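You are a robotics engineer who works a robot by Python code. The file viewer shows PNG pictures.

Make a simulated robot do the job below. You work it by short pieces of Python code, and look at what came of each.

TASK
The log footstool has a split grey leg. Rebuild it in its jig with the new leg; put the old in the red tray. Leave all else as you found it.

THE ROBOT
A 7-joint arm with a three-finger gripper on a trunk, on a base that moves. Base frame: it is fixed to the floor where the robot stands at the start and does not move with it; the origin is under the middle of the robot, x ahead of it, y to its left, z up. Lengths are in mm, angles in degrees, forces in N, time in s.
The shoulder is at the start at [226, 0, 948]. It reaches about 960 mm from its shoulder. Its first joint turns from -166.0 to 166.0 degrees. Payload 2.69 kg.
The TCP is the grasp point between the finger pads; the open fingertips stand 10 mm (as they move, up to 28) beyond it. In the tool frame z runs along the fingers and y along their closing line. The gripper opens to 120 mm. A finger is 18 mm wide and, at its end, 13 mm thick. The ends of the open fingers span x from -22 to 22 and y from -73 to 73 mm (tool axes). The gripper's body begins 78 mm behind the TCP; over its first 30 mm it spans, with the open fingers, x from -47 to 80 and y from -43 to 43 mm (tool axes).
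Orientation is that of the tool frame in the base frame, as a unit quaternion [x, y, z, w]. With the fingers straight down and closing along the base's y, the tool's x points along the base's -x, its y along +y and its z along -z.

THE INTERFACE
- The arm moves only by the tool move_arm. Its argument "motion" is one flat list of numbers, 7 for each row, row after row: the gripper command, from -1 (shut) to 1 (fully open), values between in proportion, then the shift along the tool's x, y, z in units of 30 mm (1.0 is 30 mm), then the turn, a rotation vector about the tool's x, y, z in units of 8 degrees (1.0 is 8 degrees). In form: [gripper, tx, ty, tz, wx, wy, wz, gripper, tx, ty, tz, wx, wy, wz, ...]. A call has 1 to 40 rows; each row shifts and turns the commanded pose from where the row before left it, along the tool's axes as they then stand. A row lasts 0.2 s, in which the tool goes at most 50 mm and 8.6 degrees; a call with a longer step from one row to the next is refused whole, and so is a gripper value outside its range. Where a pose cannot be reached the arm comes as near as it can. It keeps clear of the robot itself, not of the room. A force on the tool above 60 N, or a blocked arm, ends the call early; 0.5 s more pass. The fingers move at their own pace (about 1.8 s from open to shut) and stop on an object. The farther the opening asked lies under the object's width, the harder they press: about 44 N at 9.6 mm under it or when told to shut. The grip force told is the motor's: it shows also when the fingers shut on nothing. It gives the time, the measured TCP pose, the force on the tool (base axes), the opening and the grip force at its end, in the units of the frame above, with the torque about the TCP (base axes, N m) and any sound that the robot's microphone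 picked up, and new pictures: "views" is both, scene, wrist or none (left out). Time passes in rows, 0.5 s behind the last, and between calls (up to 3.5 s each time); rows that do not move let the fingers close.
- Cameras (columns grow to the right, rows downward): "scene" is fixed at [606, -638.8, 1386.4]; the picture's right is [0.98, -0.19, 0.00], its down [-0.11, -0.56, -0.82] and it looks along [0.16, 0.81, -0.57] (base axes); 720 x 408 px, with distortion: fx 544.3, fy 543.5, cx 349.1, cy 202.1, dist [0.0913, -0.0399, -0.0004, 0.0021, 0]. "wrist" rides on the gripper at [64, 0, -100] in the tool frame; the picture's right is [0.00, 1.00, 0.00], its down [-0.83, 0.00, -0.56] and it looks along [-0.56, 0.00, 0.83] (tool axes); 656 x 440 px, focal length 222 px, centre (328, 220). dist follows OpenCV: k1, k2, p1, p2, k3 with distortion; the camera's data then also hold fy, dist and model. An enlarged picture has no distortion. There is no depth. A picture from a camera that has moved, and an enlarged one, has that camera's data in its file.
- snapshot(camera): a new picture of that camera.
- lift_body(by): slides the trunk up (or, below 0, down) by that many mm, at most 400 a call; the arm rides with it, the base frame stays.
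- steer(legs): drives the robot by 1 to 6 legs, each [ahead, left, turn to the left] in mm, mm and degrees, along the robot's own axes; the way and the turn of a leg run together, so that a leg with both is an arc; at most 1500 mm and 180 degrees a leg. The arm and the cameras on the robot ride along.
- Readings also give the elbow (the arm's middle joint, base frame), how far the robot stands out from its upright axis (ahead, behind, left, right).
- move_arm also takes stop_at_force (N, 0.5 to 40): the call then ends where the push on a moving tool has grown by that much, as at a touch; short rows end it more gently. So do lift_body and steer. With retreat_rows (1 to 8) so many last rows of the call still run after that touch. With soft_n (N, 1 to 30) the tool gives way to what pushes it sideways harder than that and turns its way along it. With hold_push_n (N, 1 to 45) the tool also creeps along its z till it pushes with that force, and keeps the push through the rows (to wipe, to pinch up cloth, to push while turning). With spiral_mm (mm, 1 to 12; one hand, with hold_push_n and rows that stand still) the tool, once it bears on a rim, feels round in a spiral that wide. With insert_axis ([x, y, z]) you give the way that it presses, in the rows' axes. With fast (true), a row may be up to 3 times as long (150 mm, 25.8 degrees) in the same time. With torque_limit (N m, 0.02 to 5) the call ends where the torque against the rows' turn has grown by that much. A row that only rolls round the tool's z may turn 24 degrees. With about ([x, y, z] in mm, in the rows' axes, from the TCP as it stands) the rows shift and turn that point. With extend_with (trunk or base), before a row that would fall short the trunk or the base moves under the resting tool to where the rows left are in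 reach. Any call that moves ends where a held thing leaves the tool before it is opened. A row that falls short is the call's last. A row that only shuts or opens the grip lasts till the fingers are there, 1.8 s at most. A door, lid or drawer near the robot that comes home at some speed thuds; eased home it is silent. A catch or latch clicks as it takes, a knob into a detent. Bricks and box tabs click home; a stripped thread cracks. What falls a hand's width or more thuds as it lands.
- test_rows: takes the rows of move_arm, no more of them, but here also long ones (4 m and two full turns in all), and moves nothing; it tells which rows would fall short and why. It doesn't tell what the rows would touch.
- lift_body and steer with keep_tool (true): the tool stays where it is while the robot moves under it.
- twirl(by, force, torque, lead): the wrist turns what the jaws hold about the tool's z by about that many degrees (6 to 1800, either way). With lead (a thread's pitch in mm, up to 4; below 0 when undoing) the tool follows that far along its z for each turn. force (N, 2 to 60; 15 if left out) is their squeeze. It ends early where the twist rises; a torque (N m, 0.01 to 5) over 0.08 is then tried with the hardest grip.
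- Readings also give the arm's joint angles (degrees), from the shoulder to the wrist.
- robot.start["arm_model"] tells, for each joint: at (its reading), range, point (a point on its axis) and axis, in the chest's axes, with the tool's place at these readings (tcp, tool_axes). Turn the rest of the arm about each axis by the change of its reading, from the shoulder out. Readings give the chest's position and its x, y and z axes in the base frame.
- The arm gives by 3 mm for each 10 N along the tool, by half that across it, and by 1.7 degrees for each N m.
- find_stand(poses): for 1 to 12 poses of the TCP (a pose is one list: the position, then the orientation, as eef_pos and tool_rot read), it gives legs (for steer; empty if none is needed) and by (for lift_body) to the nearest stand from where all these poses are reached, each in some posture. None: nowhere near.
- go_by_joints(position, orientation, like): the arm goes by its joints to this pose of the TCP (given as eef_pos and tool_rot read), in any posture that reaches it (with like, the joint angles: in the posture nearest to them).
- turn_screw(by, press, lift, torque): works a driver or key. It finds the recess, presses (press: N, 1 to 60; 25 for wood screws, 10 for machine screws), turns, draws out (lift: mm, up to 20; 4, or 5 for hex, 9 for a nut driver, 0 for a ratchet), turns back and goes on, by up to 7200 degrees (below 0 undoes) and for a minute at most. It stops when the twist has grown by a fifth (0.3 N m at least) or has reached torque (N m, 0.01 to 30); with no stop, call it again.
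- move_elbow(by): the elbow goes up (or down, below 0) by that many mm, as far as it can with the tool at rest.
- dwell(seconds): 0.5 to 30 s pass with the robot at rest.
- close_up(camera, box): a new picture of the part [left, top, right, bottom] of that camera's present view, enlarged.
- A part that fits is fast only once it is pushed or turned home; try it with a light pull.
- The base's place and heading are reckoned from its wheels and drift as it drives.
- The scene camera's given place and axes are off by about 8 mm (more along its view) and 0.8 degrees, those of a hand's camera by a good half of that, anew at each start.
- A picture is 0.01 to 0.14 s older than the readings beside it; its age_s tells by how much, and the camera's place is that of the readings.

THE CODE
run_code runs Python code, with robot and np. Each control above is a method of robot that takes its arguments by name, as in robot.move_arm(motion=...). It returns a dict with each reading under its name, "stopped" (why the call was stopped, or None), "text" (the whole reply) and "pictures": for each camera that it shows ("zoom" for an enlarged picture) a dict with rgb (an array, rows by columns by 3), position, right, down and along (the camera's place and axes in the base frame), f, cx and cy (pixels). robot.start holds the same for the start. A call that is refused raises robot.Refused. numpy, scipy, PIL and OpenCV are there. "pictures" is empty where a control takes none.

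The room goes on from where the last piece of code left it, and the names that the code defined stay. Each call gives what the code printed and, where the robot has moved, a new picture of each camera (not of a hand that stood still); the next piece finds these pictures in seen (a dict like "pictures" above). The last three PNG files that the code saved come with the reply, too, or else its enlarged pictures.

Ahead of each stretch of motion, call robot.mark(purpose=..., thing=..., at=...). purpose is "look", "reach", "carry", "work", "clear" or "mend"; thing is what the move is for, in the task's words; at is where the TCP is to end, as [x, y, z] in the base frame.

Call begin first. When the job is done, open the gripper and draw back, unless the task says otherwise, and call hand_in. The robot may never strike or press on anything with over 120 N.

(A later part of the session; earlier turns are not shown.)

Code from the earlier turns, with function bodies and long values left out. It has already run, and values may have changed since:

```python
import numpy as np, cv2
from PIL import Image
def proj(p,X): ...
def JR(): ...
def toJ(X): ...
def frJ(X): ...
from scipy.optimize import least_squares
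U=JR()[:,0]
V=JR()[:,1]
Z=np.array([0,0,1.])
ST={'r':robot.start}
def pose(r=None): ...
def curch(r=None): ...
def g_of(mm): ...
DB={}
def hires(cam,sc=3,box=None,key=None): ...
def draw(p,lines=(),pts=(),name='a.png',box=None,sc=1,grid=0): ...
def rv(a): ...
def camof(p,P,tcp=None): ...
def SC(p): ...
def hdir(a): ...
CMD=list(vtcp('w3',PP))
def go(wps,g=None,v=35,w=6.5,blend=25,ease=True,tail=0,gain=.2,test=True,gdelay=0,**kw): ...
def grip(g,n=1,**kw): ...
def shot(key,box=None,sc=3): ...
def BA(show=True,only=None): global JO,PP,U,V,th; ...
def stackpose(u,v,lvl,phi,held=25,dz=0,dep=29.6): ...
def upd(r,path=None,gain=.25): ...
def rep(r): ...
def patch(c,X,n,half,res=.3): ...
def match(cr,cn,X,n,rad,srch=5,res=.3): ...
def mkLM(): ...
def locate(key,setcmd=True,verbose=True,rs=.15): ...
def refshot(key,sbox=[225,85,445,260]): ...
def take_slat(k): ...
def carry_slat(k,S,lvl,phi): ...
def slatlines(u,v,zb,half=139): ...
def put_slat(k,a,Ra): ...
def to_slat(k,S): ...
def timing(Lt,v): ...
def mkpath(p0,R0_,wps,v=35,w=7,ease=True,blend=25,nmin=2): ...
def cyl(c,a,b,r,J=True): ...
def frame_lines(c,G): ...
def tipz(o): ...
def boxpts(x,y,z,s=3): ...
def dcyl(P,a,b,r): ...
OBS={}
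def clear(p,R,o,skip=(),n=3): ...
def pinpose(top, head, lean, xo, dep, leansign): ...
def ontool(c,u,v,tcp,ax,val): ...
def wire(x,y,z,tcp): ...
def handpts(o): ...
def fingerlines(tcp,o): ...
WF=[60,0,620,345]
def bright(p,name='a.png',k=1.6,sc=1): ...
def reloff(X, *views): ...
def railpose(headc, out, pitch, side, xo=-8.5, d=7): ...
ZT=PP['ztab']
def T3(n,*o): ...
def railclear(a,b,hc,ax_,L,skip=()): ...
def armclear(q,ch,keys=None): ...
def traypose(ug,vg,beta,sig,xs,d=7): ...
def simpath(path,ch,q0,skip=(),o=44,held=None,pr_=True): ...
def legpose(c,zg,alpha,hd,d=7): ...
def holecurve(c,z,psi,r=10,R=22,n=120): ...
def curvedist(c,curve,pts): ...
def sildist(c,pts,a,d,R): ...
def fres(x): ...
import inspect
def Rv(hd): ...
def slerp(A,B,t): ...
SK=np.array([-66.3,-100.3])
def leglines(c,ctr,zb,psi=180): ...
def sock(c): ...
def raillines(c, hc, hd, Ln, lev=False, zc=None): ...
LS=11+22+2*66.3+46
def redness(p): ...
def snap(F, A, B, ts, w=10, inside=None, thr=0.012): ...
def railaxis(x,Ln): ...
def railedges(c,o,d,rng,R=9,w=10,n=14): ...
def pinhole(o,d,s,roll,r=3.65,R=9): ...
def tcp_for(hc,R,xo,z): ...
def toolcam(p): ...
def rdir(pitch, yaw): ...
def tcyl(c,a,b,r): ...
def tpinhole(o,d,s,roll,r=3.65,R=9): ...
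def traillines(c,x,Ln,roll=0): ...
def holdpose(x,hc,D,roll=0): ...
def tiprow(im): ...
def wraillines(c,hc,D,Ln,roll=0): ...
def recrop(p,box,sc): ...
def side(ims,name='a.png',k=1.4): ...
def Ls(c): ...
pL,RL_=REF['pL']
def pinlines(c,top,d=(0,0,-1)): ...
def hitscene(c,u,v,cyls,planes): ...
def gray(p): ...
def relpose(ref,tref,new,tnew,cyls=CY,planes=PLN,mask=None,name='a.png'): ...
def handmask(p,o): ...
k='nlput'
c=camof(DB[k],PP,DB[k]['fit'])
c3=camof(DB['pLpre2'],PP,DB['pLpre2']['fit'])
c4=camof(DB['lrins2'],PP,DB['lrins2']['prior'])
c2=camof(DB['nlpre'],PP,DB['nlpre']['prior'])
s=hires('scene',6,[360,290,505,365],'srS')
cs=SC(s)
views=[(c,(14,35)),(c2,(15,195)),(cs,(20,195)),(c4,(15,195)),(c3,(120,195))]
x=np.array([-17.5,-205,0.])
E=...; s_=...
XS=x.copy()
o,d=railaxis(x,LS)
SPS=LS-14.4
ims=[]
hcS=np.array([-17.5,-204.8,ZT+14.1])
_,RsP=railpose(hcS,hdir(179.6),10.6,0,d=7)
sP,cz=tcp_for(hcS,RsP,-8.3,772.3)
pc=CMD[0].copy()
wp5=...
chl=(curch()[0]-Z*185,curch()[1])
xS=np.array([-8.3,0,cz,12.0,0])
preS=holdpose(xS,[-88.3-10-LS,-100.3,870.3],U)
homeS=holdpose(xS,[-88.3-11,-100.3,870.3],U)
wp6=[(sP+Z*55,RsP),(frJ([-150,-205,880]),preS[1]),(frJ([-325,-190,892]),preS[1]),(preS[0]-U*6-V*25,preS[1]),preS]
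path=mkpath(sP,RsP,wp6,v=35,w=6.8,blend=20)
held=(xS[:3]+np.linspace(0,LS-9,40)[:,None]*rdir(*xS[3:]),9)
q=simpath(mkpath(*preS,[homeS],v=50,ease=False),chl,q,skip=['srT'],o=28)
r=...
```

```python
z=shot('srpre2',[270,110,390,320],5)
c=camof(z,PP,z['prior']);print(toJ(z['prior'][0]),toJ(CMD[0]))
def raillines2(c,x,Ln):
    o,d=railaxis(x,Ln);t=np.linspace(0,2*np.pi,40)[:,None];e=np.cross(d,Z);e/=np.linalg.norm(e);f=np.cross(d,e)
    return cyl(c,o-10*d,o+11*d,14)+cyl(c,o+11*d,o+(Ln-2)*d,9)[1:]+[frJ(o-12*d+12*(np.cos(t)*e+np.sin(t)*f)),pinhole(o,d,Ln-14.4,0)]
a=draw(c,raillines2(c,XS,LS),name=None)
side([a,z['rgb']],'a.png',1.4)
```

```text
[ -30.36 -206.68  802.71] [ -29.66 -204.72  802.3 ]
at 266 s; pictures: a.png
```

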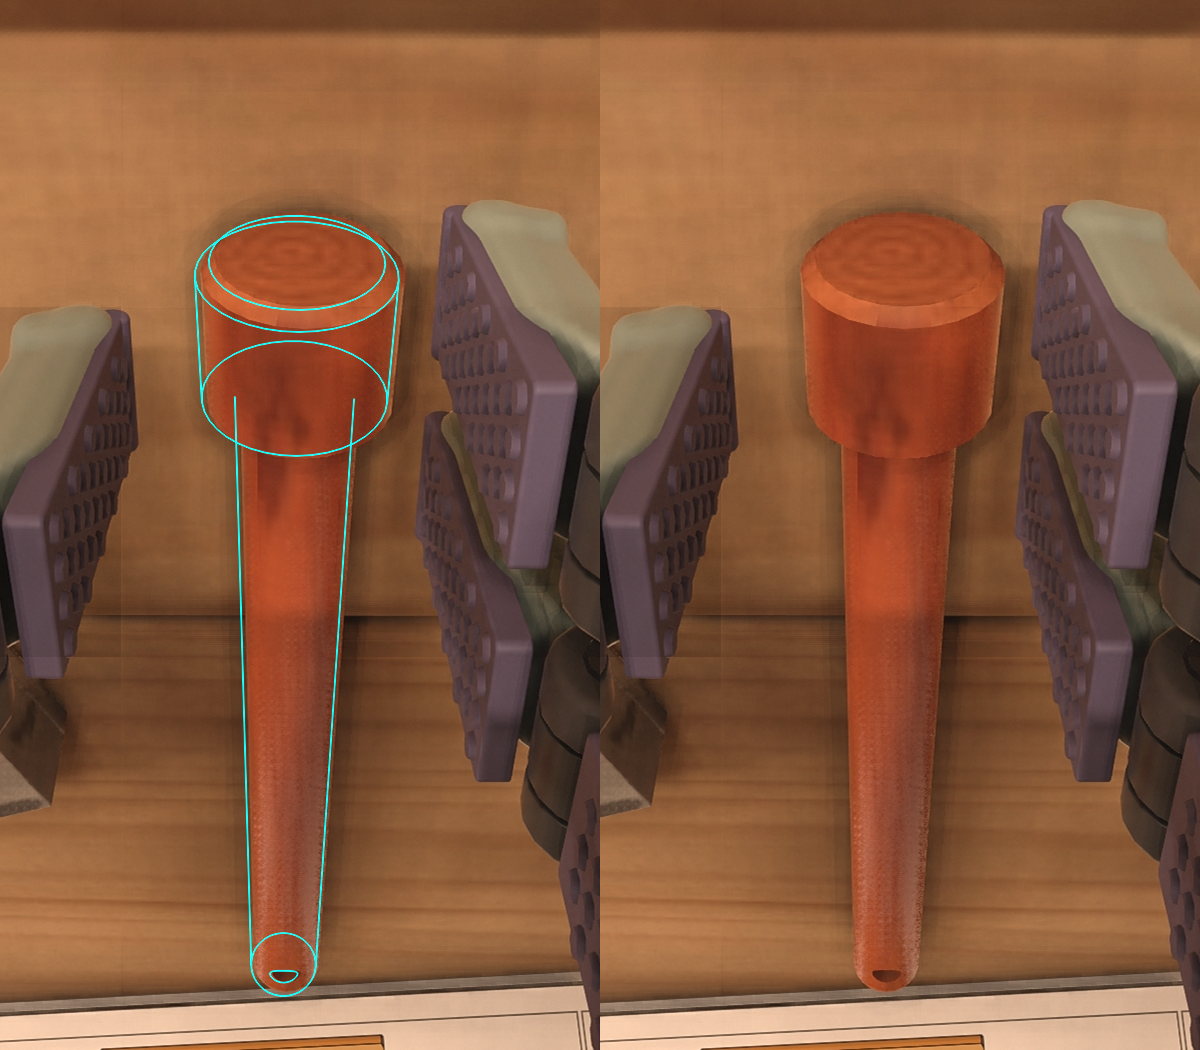

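```python
sP2=sP+V*2.6
r=go([(sP2+Z*18,RsP),(sP2,RsP)],v=5,ease=False,blend=0,gain=0,stop_at_force=4)
if not r['stopped'] or toJ(pose()[0])[2]<774:
    r=grip(g_of(17),1);r=grip(g_of(17),1)
z=shot('srgrip2',[270,110,390,345],5);ct=toolcam(z)
t,R=z['prior'];print(toJ(t))
xS=np.array([-9.0,0,21.7,12.0,-.3])
a=draw(ct,traillines(ct,xS,LS),name=None,box=[100,280,480,1150],sc=1.4)
side([a,draw(ct,[],name=None,box=[100,280,480,1150],sc=1.4)],'a.png',1.5)
```

```text
t 268.0  J [ -30.94 -205.51  772.9 ] FJ [ 0.11  0.38 -0.3 ] T [0.03, 0.01, 0.01] open 35.8 gf 0.2 q [48, 100, -74, 102, 96, -95, 40] elbJ [-362. -404.  914.]
   read-cmd (J axes) [-1.29 -3.4   0.6 ] rot [-0.18, 0.04, -0.01]
t 268.9  J [ -30.94 -205.51  773.1 ] FJ [ 0.49  1.   -0.7 ] T [-0.02, -0.04, 0.01] open 26.8 gf 38.2 q [48, 100, -74, 102, 96, -95, 40] elbJ [-362. -404.  914.]
    ['mean force: [-0.04, 0.02, 0.17]']
t 269.2  J [ -30.94 -205.51  773.1 ] FJ [-0.52  0.36  0.1 ] T [-0.01, 0.01, 0.01] open 26.8 gf 37.7 q [48, 100, -74, 102, 96, -95, 40] elbJ [-362. -404.  914.]
    ['mean force: [0.01, -0.1, 0.04]']
[ -30.38 -203.7   772.69]
at 269 s; pictures: scene, wrist, a.png
```

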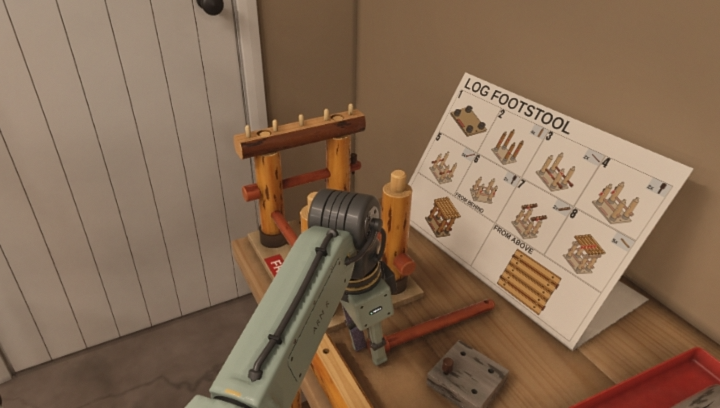

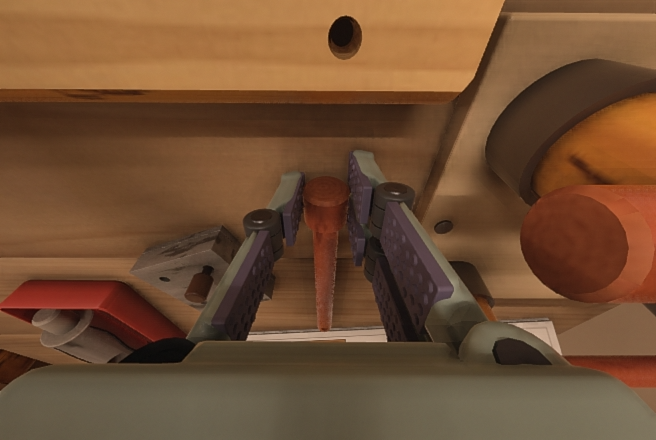

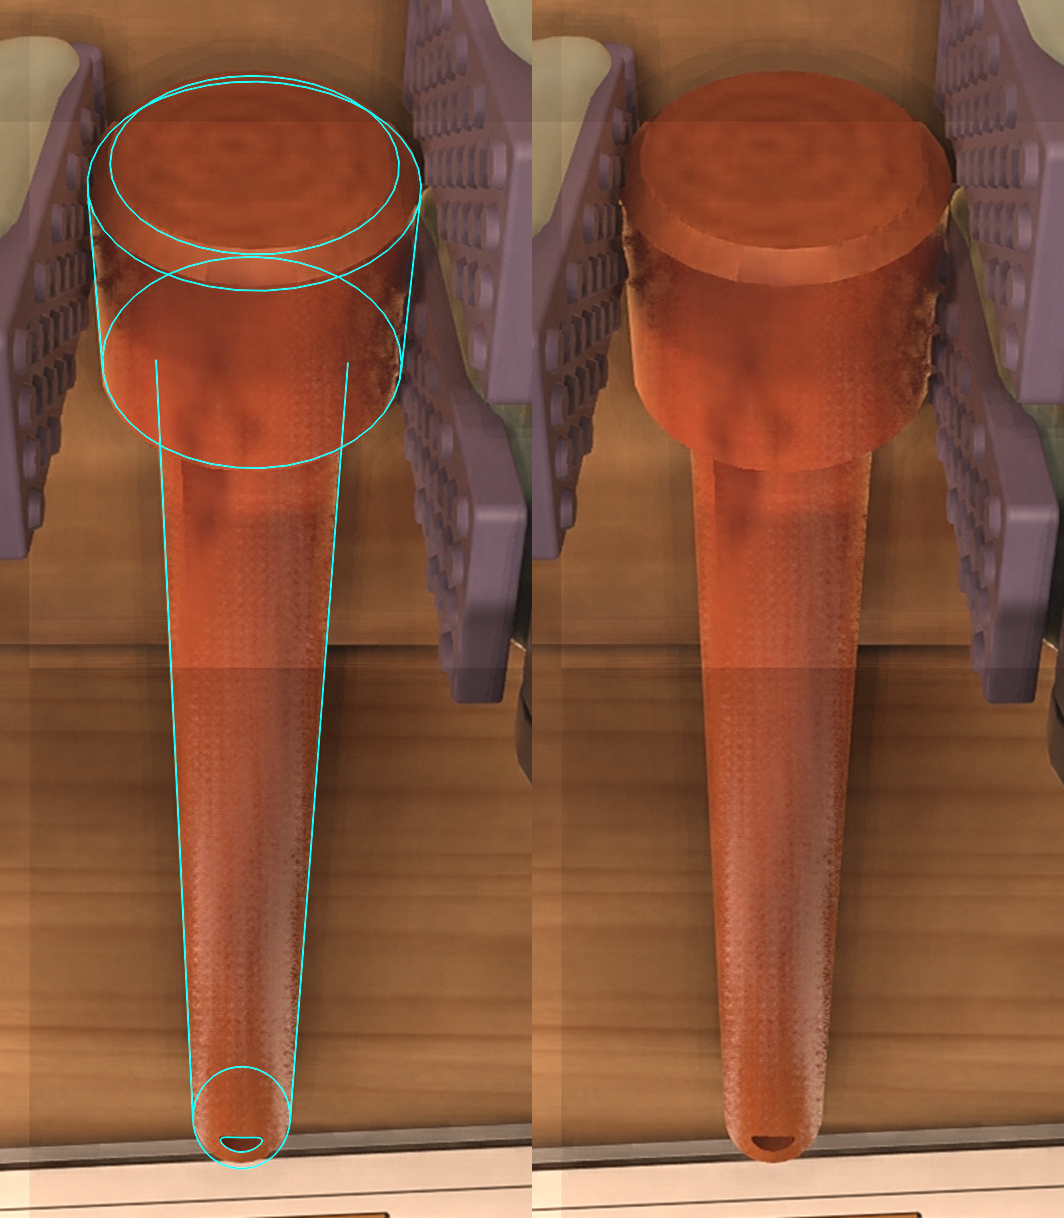

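```python
CMD[0]=sP2-2.2*V-0.6*U
OBS.pop('srT')
xS=np.array([-9.0,0,22.1,12.1,-.3])
preS=holdpose(xS,[-88.3-10-LS,-100.3,870.3],U);homeS=holdpose(xS,[-88.3-11,-100.3,870.3],U)
wp6=[(CMD[0]+Z*60,RsP),(frJ([-150,-205,880]),preS[1]),(frJ([-325,-188,892]),preS[1]),(preS[0]-U*6-V*25,preS[1]),preS]
robot.mark(purpose='carry',thing='short side rail',at=preS[0].tolist())
r=go(wp6,v=33,w=6.8,blend=22,gain=0)
```

```text
t 273.2  J [-324.16 -103.73  890.  ] FJ [ 0.7   0.63 -0.9 ] T [-0.01, 0.05, 0.01] open 26.8 gf 37.3 q [72, 114, -35, 137, 137, -97, 66] elbJ [-518. -418. 1019.]
   read-cmd (J axes) [-0.83 -3.38 -0.02] rot [-0.16, -0.09, 0.21]
at 273 s; pictures: scene, wrist
```

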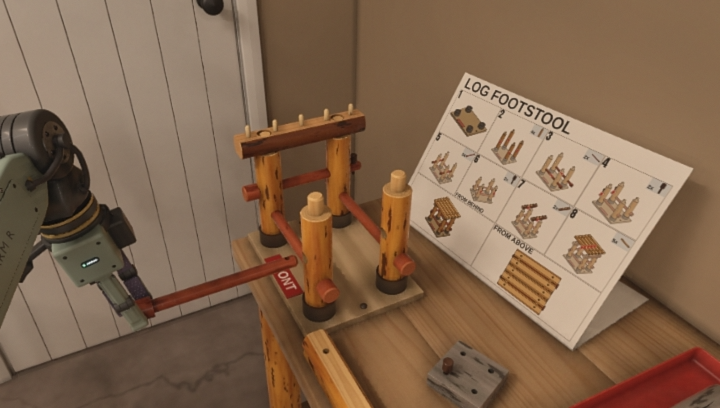

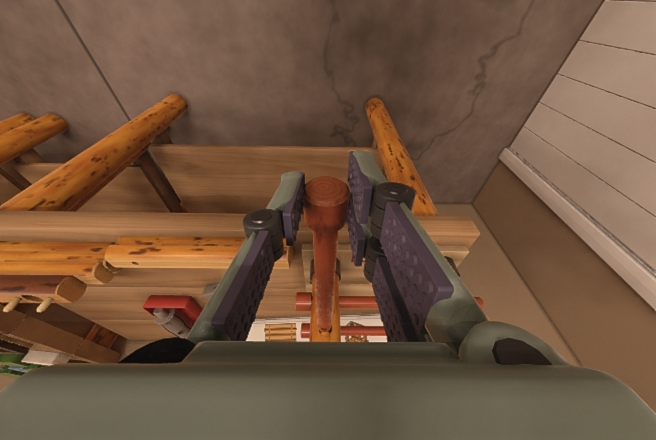

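```python
z=shot('srins',[295,270,355,345],6);s=hires('scene',6,[135,225,335,325],'srinsS');cs=SC(s);c=camof(z,PP,z['prior'])
hc=np.array([-88.3-10-LS,-100.3,870.3])
Lh=[holecurve(SK,870.5,180,9.5)]
a=draw(c,wraillines(c,hc,[1,0,0],LS)[1:]+Lh+cyl(c,[*SK,781],[*SK,944],22)[2:],name=None,sc=2)
side([a,cv2.resize(z['rgb'],None,fx=2,fy=2,interpolation=cv2.INTER_CUBIC)],'a.png',1.3)
draw(cs,wraillines(cs,hc,[1,0,0],LS)[1:]+Lh+cyl(cs,hc-[10,0,0],hc+[11,0,0],14),name='b.png',sc=1.3)
a=draw(cs,wraillines(cs,hc,[1,0,0],LS)[1:]+Lh,name=None,box=[820,100,1100,330],sc=2.6)
side([a,draw(cs,[],name=None,box=[820,100,1100,330],sc=2.6)],'c.png',1.4)
print(toJ(z['prior'][0]))
```

```text
[-323.94 -101.7   890.12]
at 273 s; pictures: a.png, b.png, c.png
```

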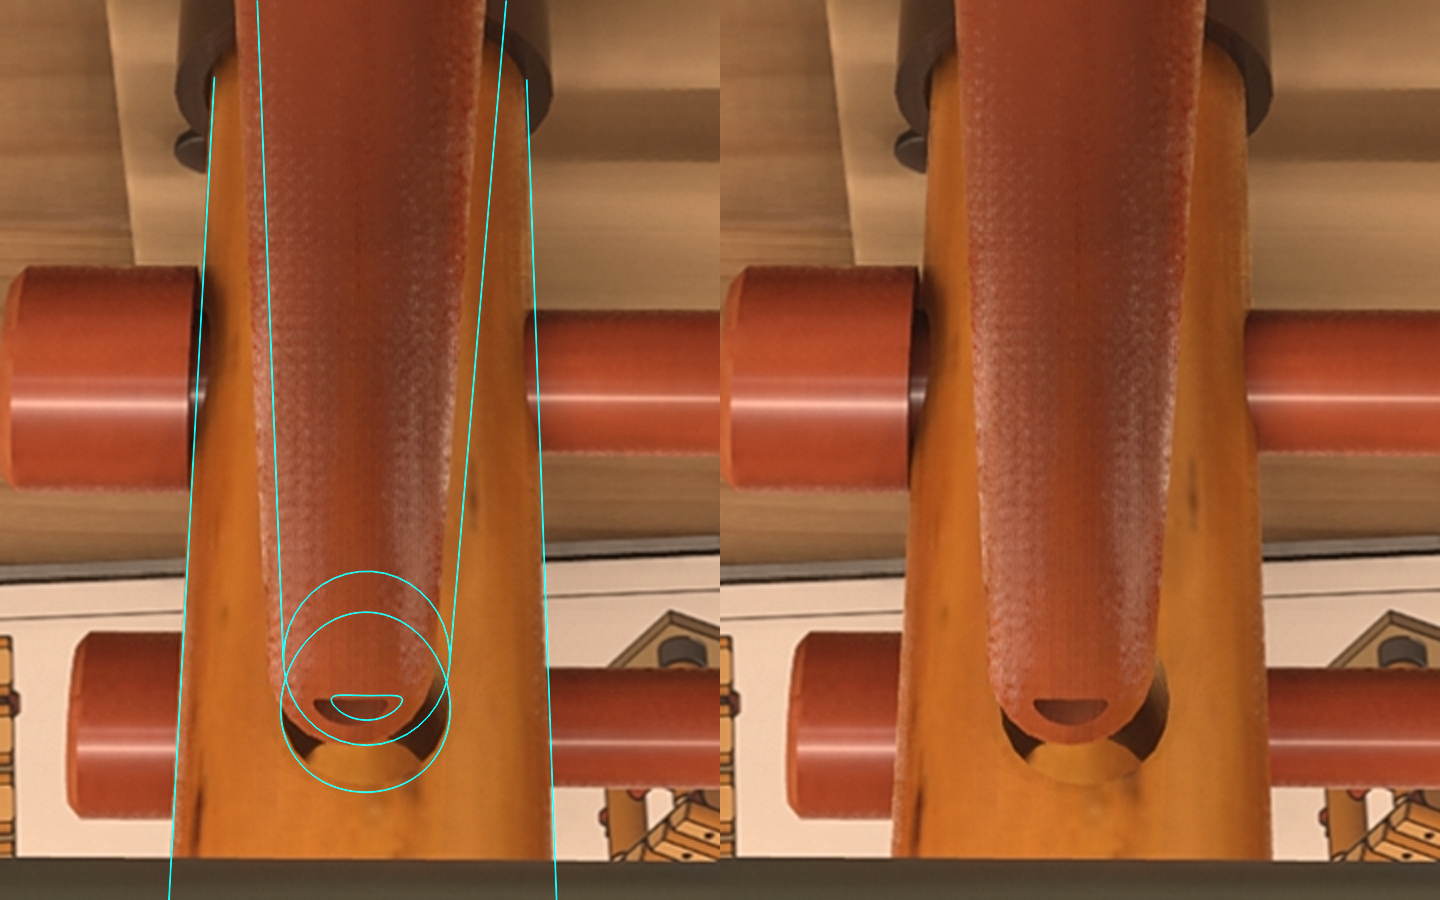

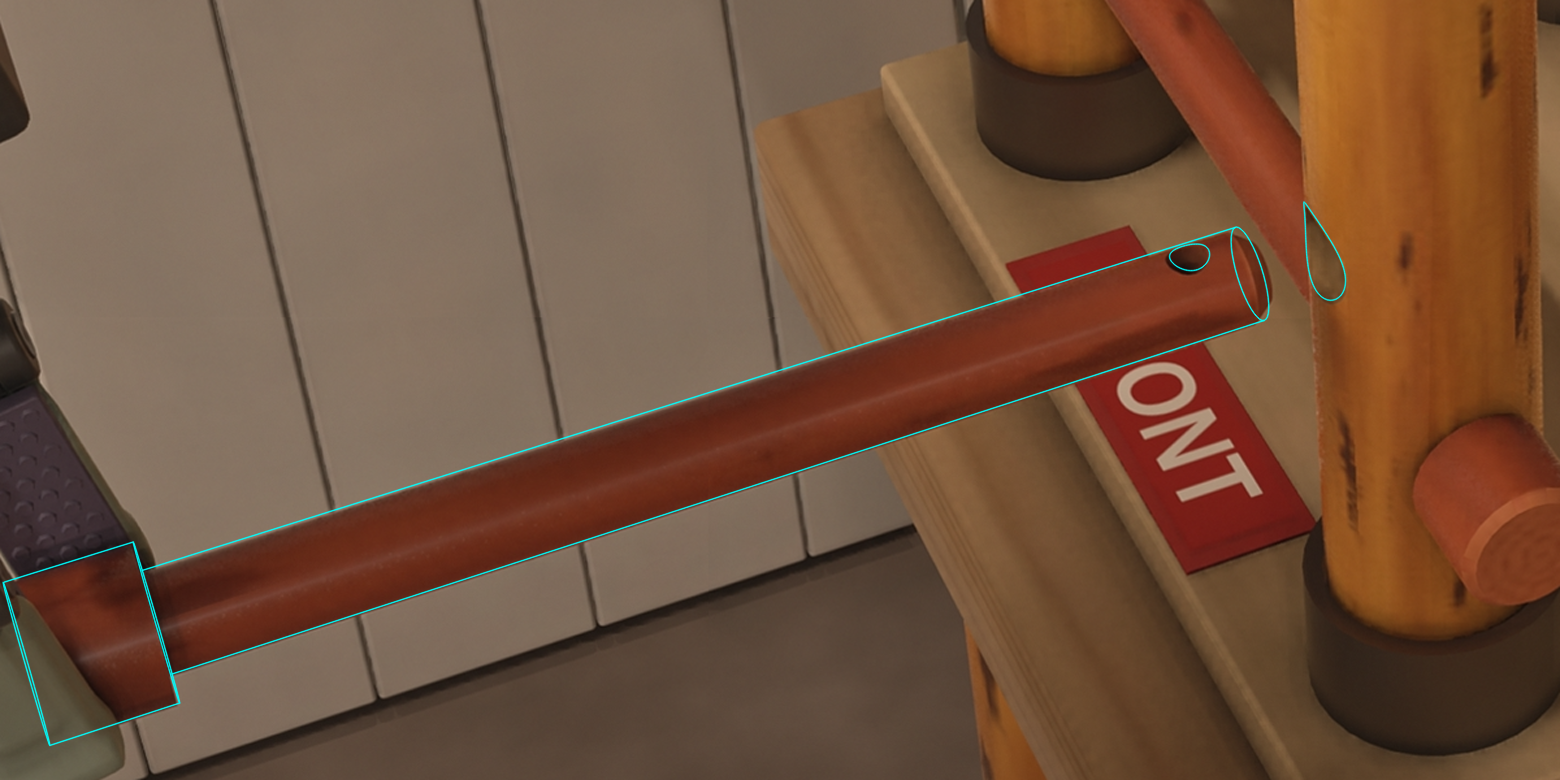

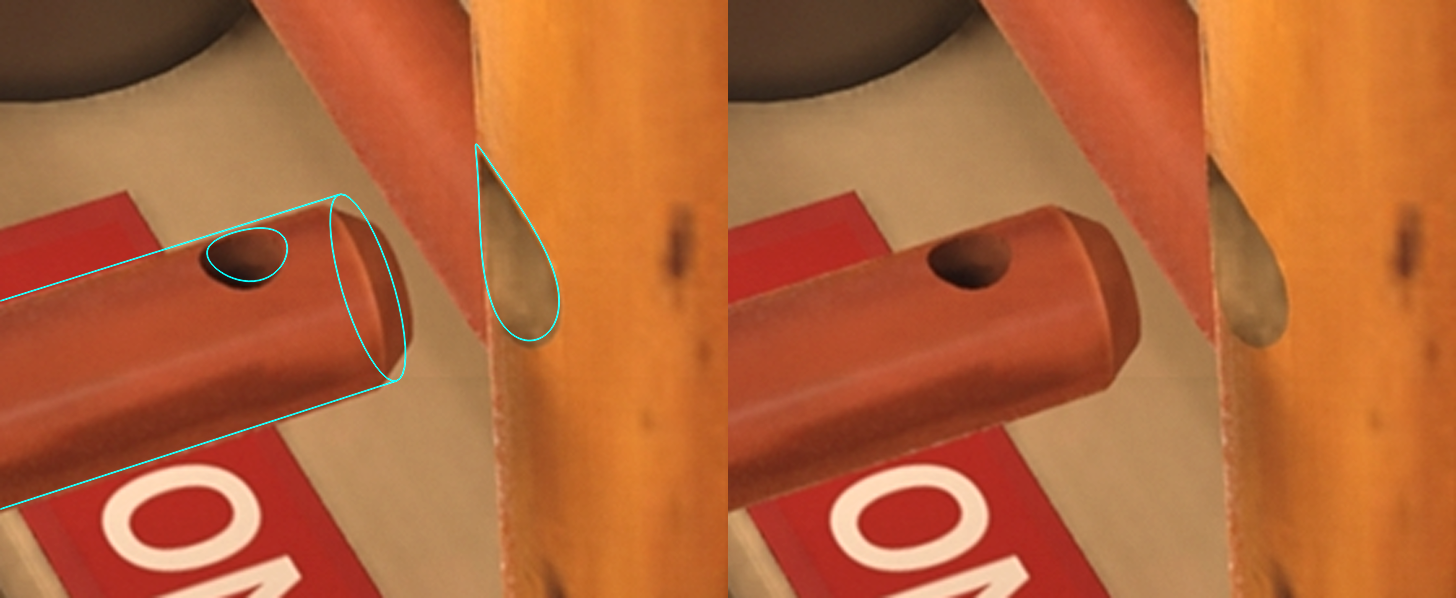

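```python
robot.mark(purpose='work',thing='short side rail',at=homeS[0].tolist())
p0=preS[0]+1.35*V-0.7*Z;Rs_=preS[1]
r=go([(p0+U*5,Rs_),(p0+U*211.8,Rs_)],v=7,ease=False,blend=0,gain=0,stop_at_force=6)
```

```text
t 281.9  J [-115.15  -98.77  890.2 ] FJ [-1.35 -0.34 -1.  ] T [-0.07, 0.18, -0.02] open 27.2 gf 36.8 q [47, 114, -62, 110, 113, -98, 55] elbJ [-372. -376. 1006.]
   read-cmd (J axes) [-3.62  0.23  0.88] rot [-0.41, -0.13, -0.01]
at 282 s; pictures: scene, wrist
```

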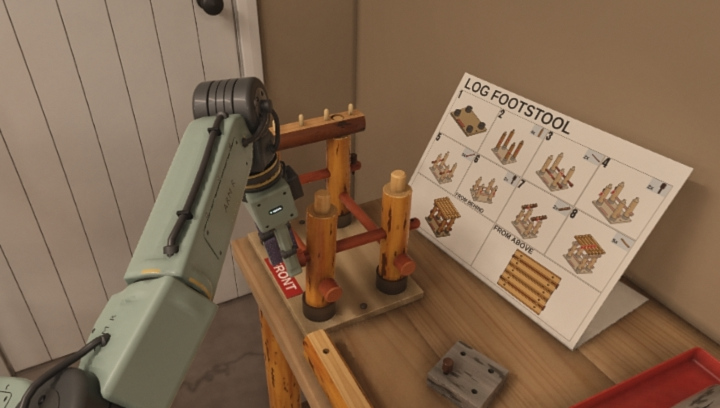

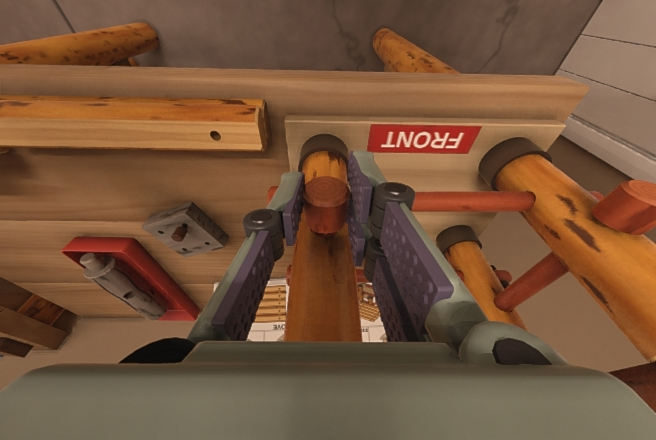

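```python
s=hires('scene',6,[270,160,440,325],'srhomeS');cs=SC(s)
L=[]
for ctr in([-66.3,-100.3],[66.3,-100.3]): L+=cyl(cs,[*ctr,781],[*ctr,944],22)+cyl(cs,[*ctr,944],[*ctr,971],11)[1:]
hc=np.array([-99.3,-100.3,870.3])
L+=wraillines(cs,hc,[1,0,0],LS)[1:]+cyl(cs,hc-[10,0,0],hc+[11,0,0],14)
draw(cs,L,name='a.png',sc=1.3);bright(s,'b.png',1.4,1.3)
z=shot('srhome',[265,115,395,345],5);h=shot('srhomeF',WF);locate('srhomeF',False)
o2=recrop(DB['srgrip'],[265,115,395,345],5);side([o2['rgb'],z['rgb']],'c.png')
print(toJ(DB['srgrip']['fit'][0]) if 'fit' in DB['srgrip'] else None)
```

```text
locate srhomeF J [-113.85  -98.39  888.59] fit-cmd [-2.31  0.61 -0.73] rot [-0.27, -0.03, -0.09] sd [0.31, 0.48, 0.45] F0(0.4) F1(0.1) F2(0.3) F3(0.3) bA(1.6) bD(1.5)
[-111.98 -100.03  882.91]
at 282 s; pictures: a.png, b.png, c.png
```

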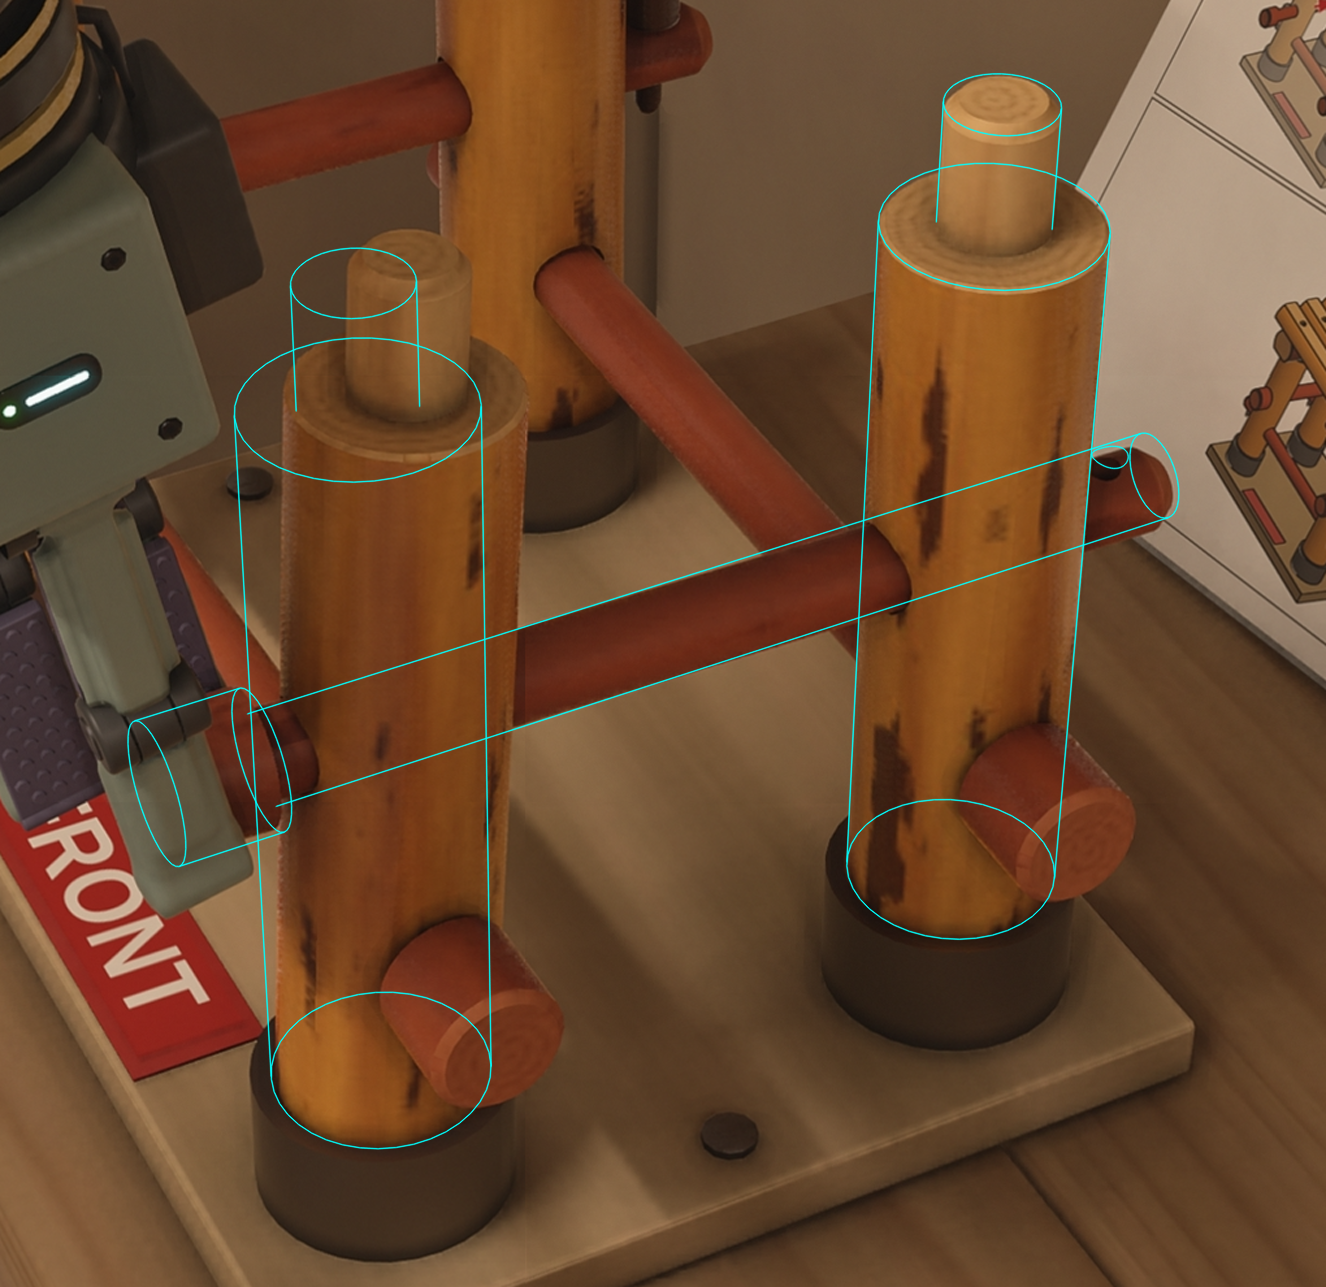

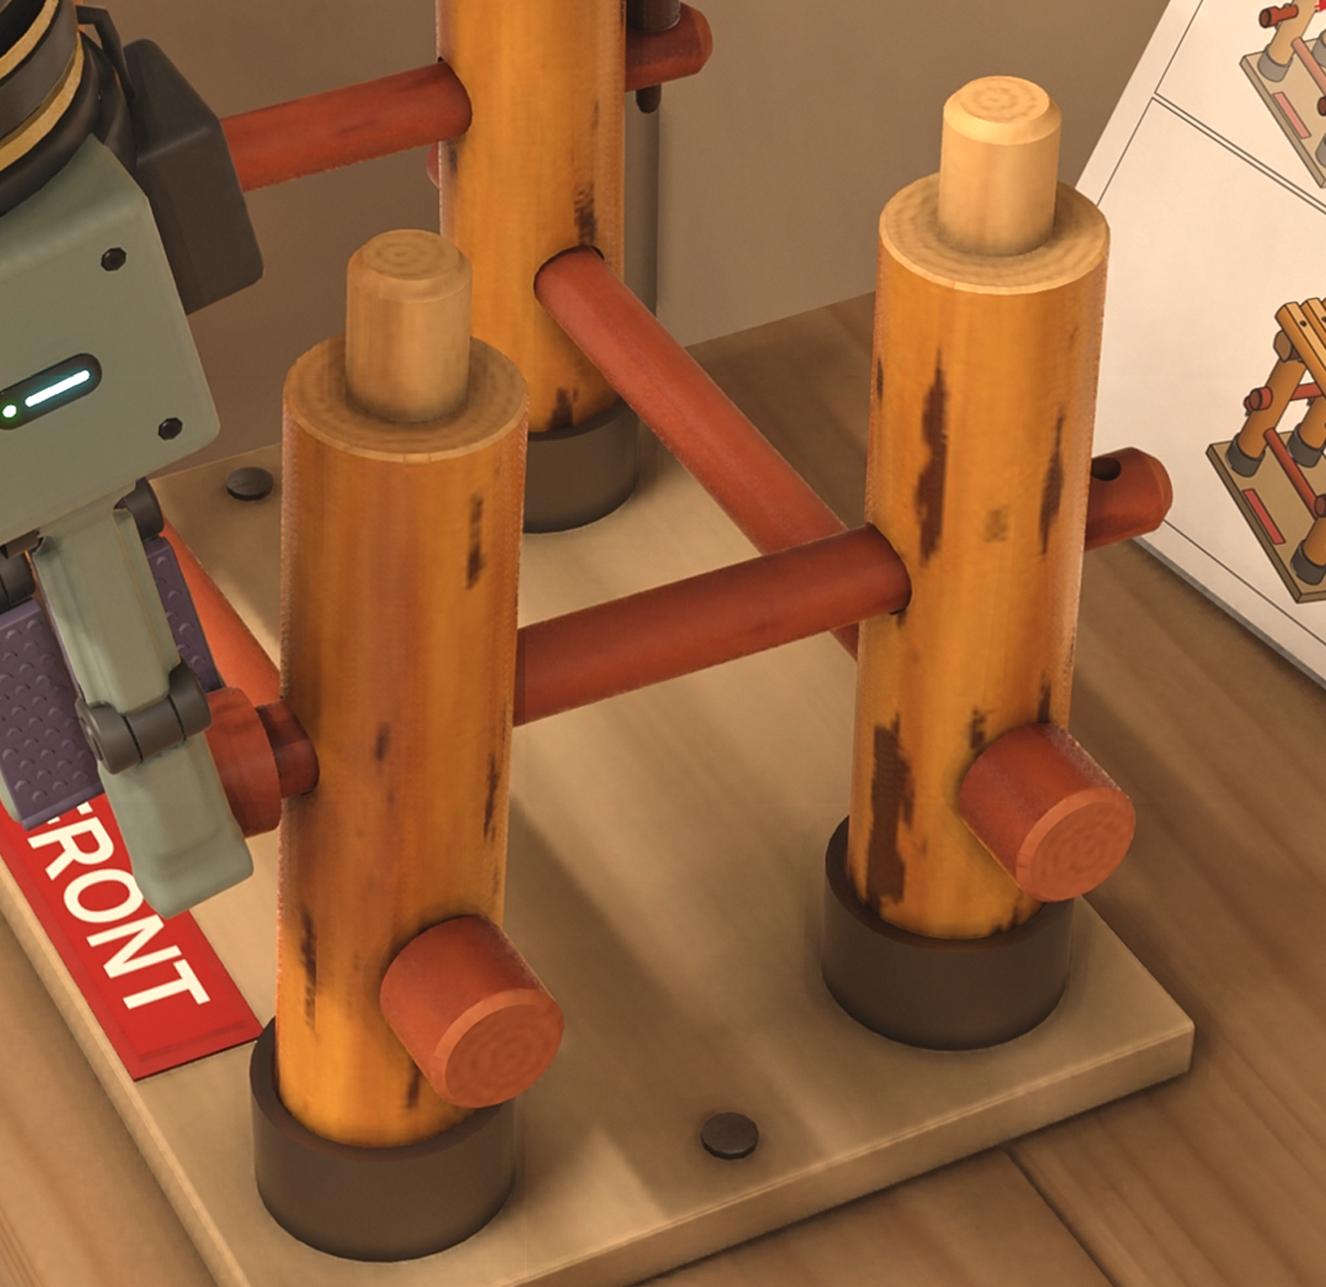

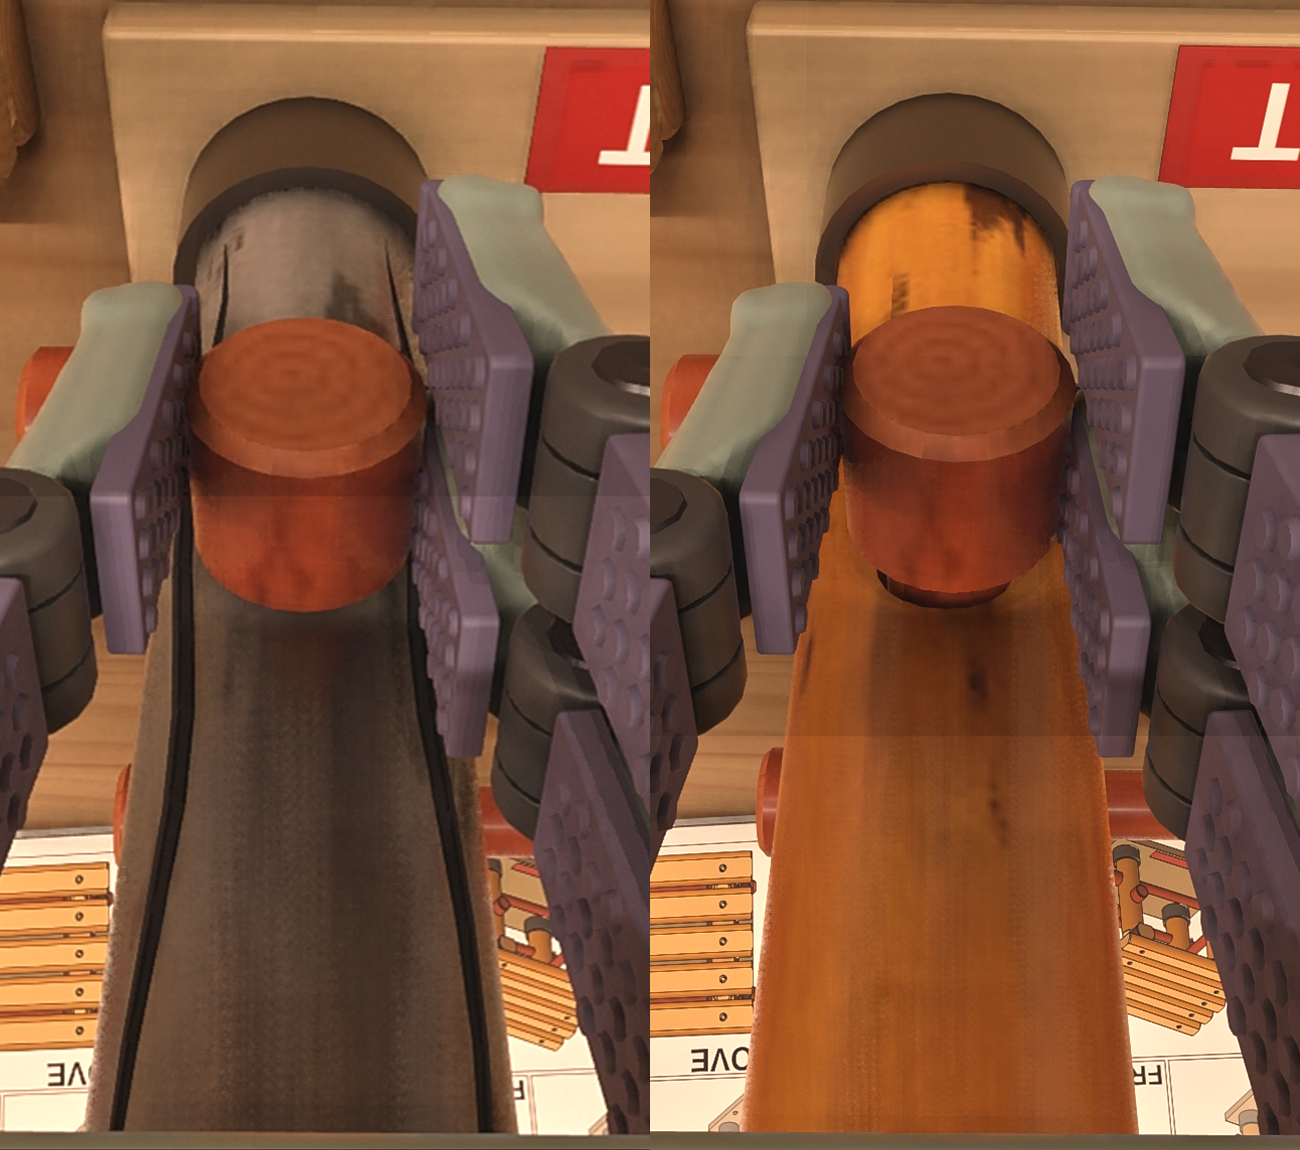

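```python
pa=CMD[0].copy()
r=go([(pa+U*6.0-V*1.3,Rs_)],v=2,ease=False,gain=0,stop_at_force=4)
adv=(CMD[0]-pa)@U;print(adv)
r=go([(pa+U*1.5-V*1.3,Rs_)],v=1.6,ease=False,gain=0)
s=hires('scene',6,[270,160,440,325],'srhomeS');cs=SC(s);draw(cs,L,name='a.png',sc=1.3)
```

```text
t 283.1  J [-107.12 -100.86  890.6 ] FJ [-2.01  0.26 -1.2 ] T [-0.06, 0.25, -0.01] open 27.2 gf 37.4 q [46, 114, -63, 108, 113, -98, 55] elbJ [-367. -373. 1006.]
   read-cmd (J axes) [-1.59 -0.56  1.28] rot [-0.43, -0.02, -0.01]
5.999999999999925
t 284.3  J [-111.76 -101.09  890.1 ] FJ [-0.1   0.03 -1.5 ] T [-0.05, 0.13, -0.02] open 27.2 gf 37.4 q [46, 114, -62, 109, 113, -99, 55] elbJ [-371. -375. 1004.]
   read-cmd (J axes) [-1.73 -0.79  0.78] rot [-0.41, -0.13, -0.01]
at 284 s; pictures: scene, wrist, a.png
```

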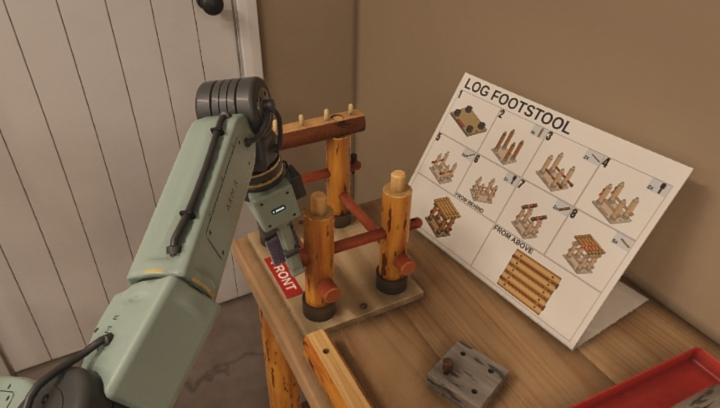

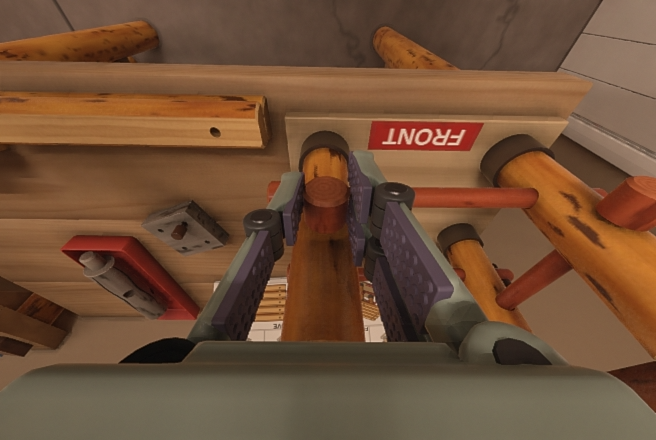

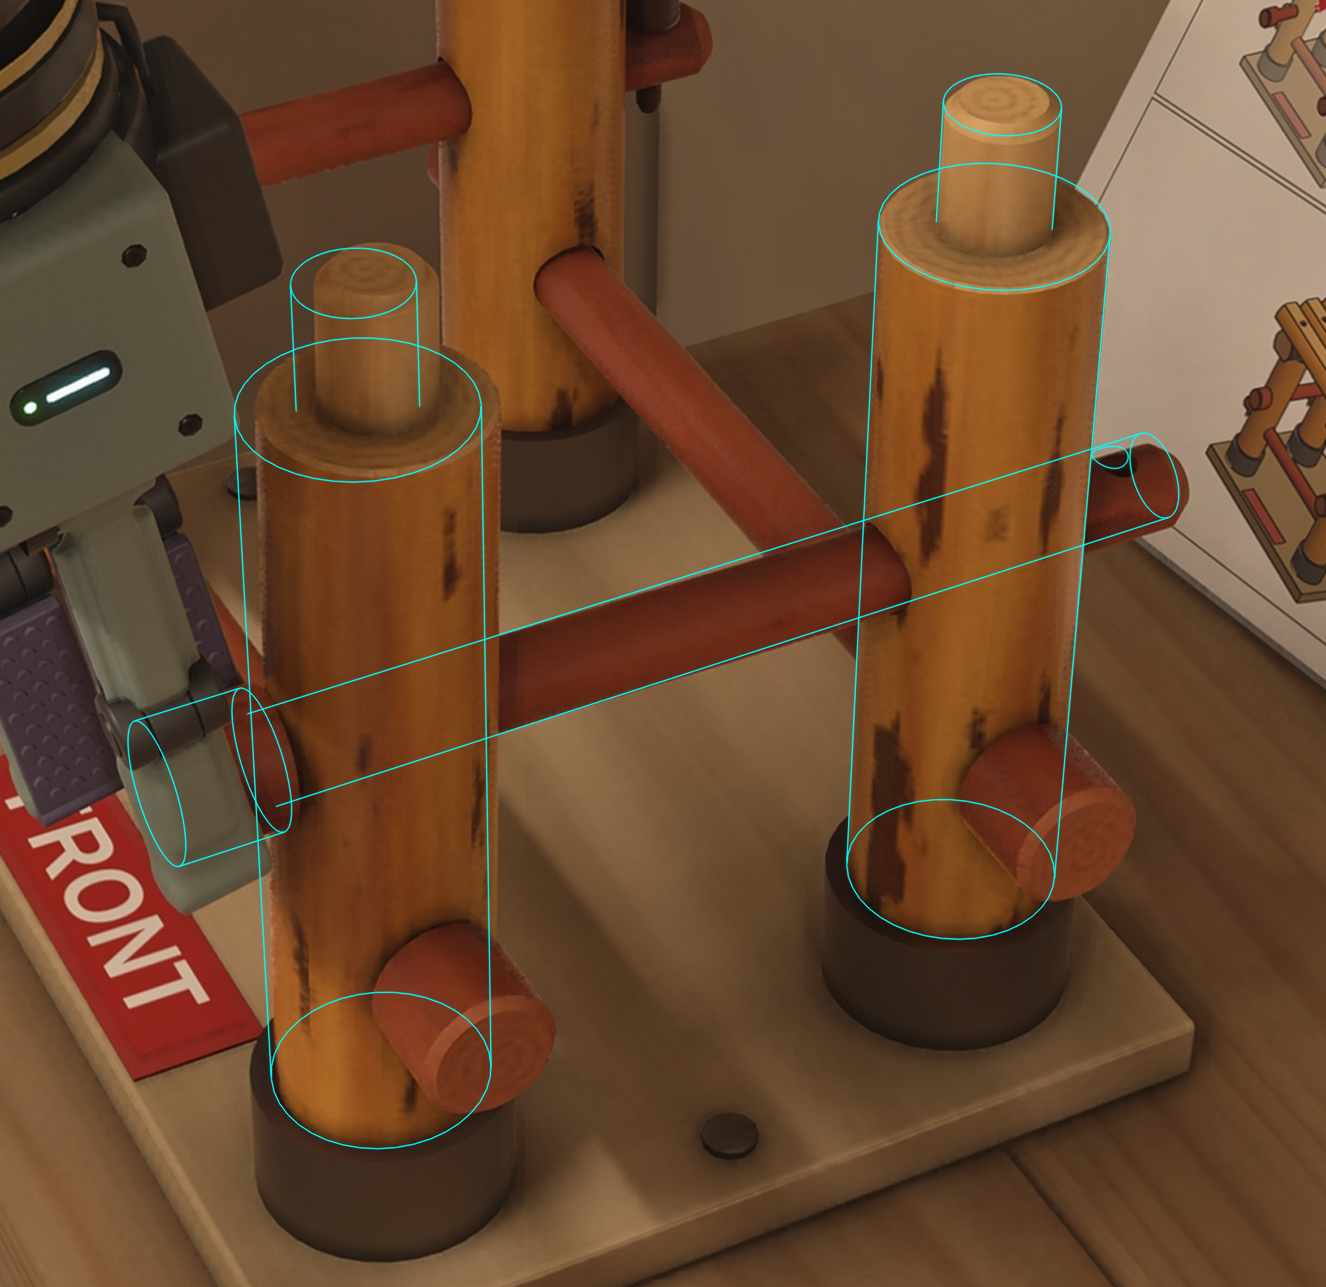

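```python
r=go([(CMD[0]-U*2.1,Rs_)],v=1.1,ease=False,gain=0)
s=hires('scene',6,[270,160,440,325],'srhomeS');cs=SC(s);draw(cs,L,name='a.png',sc=1.3)
```

```text
t 285.1  J [-113.95 -101.09  889.5 ] FJ [-0.34  0.62 -1.7 ] T [-0.01, 0.06, 0.01] open 27.2 gf 36.7 q [47, 114, -62, 110, 113, -98, 55] elbJ [-370. -375. 1004.]
   read-cmd (J axes) [-1.81 -0.79  0.18] rot [-0.38, -0.24, 0.1]
at 285 s; pictures: scene, wrist, a.png
```

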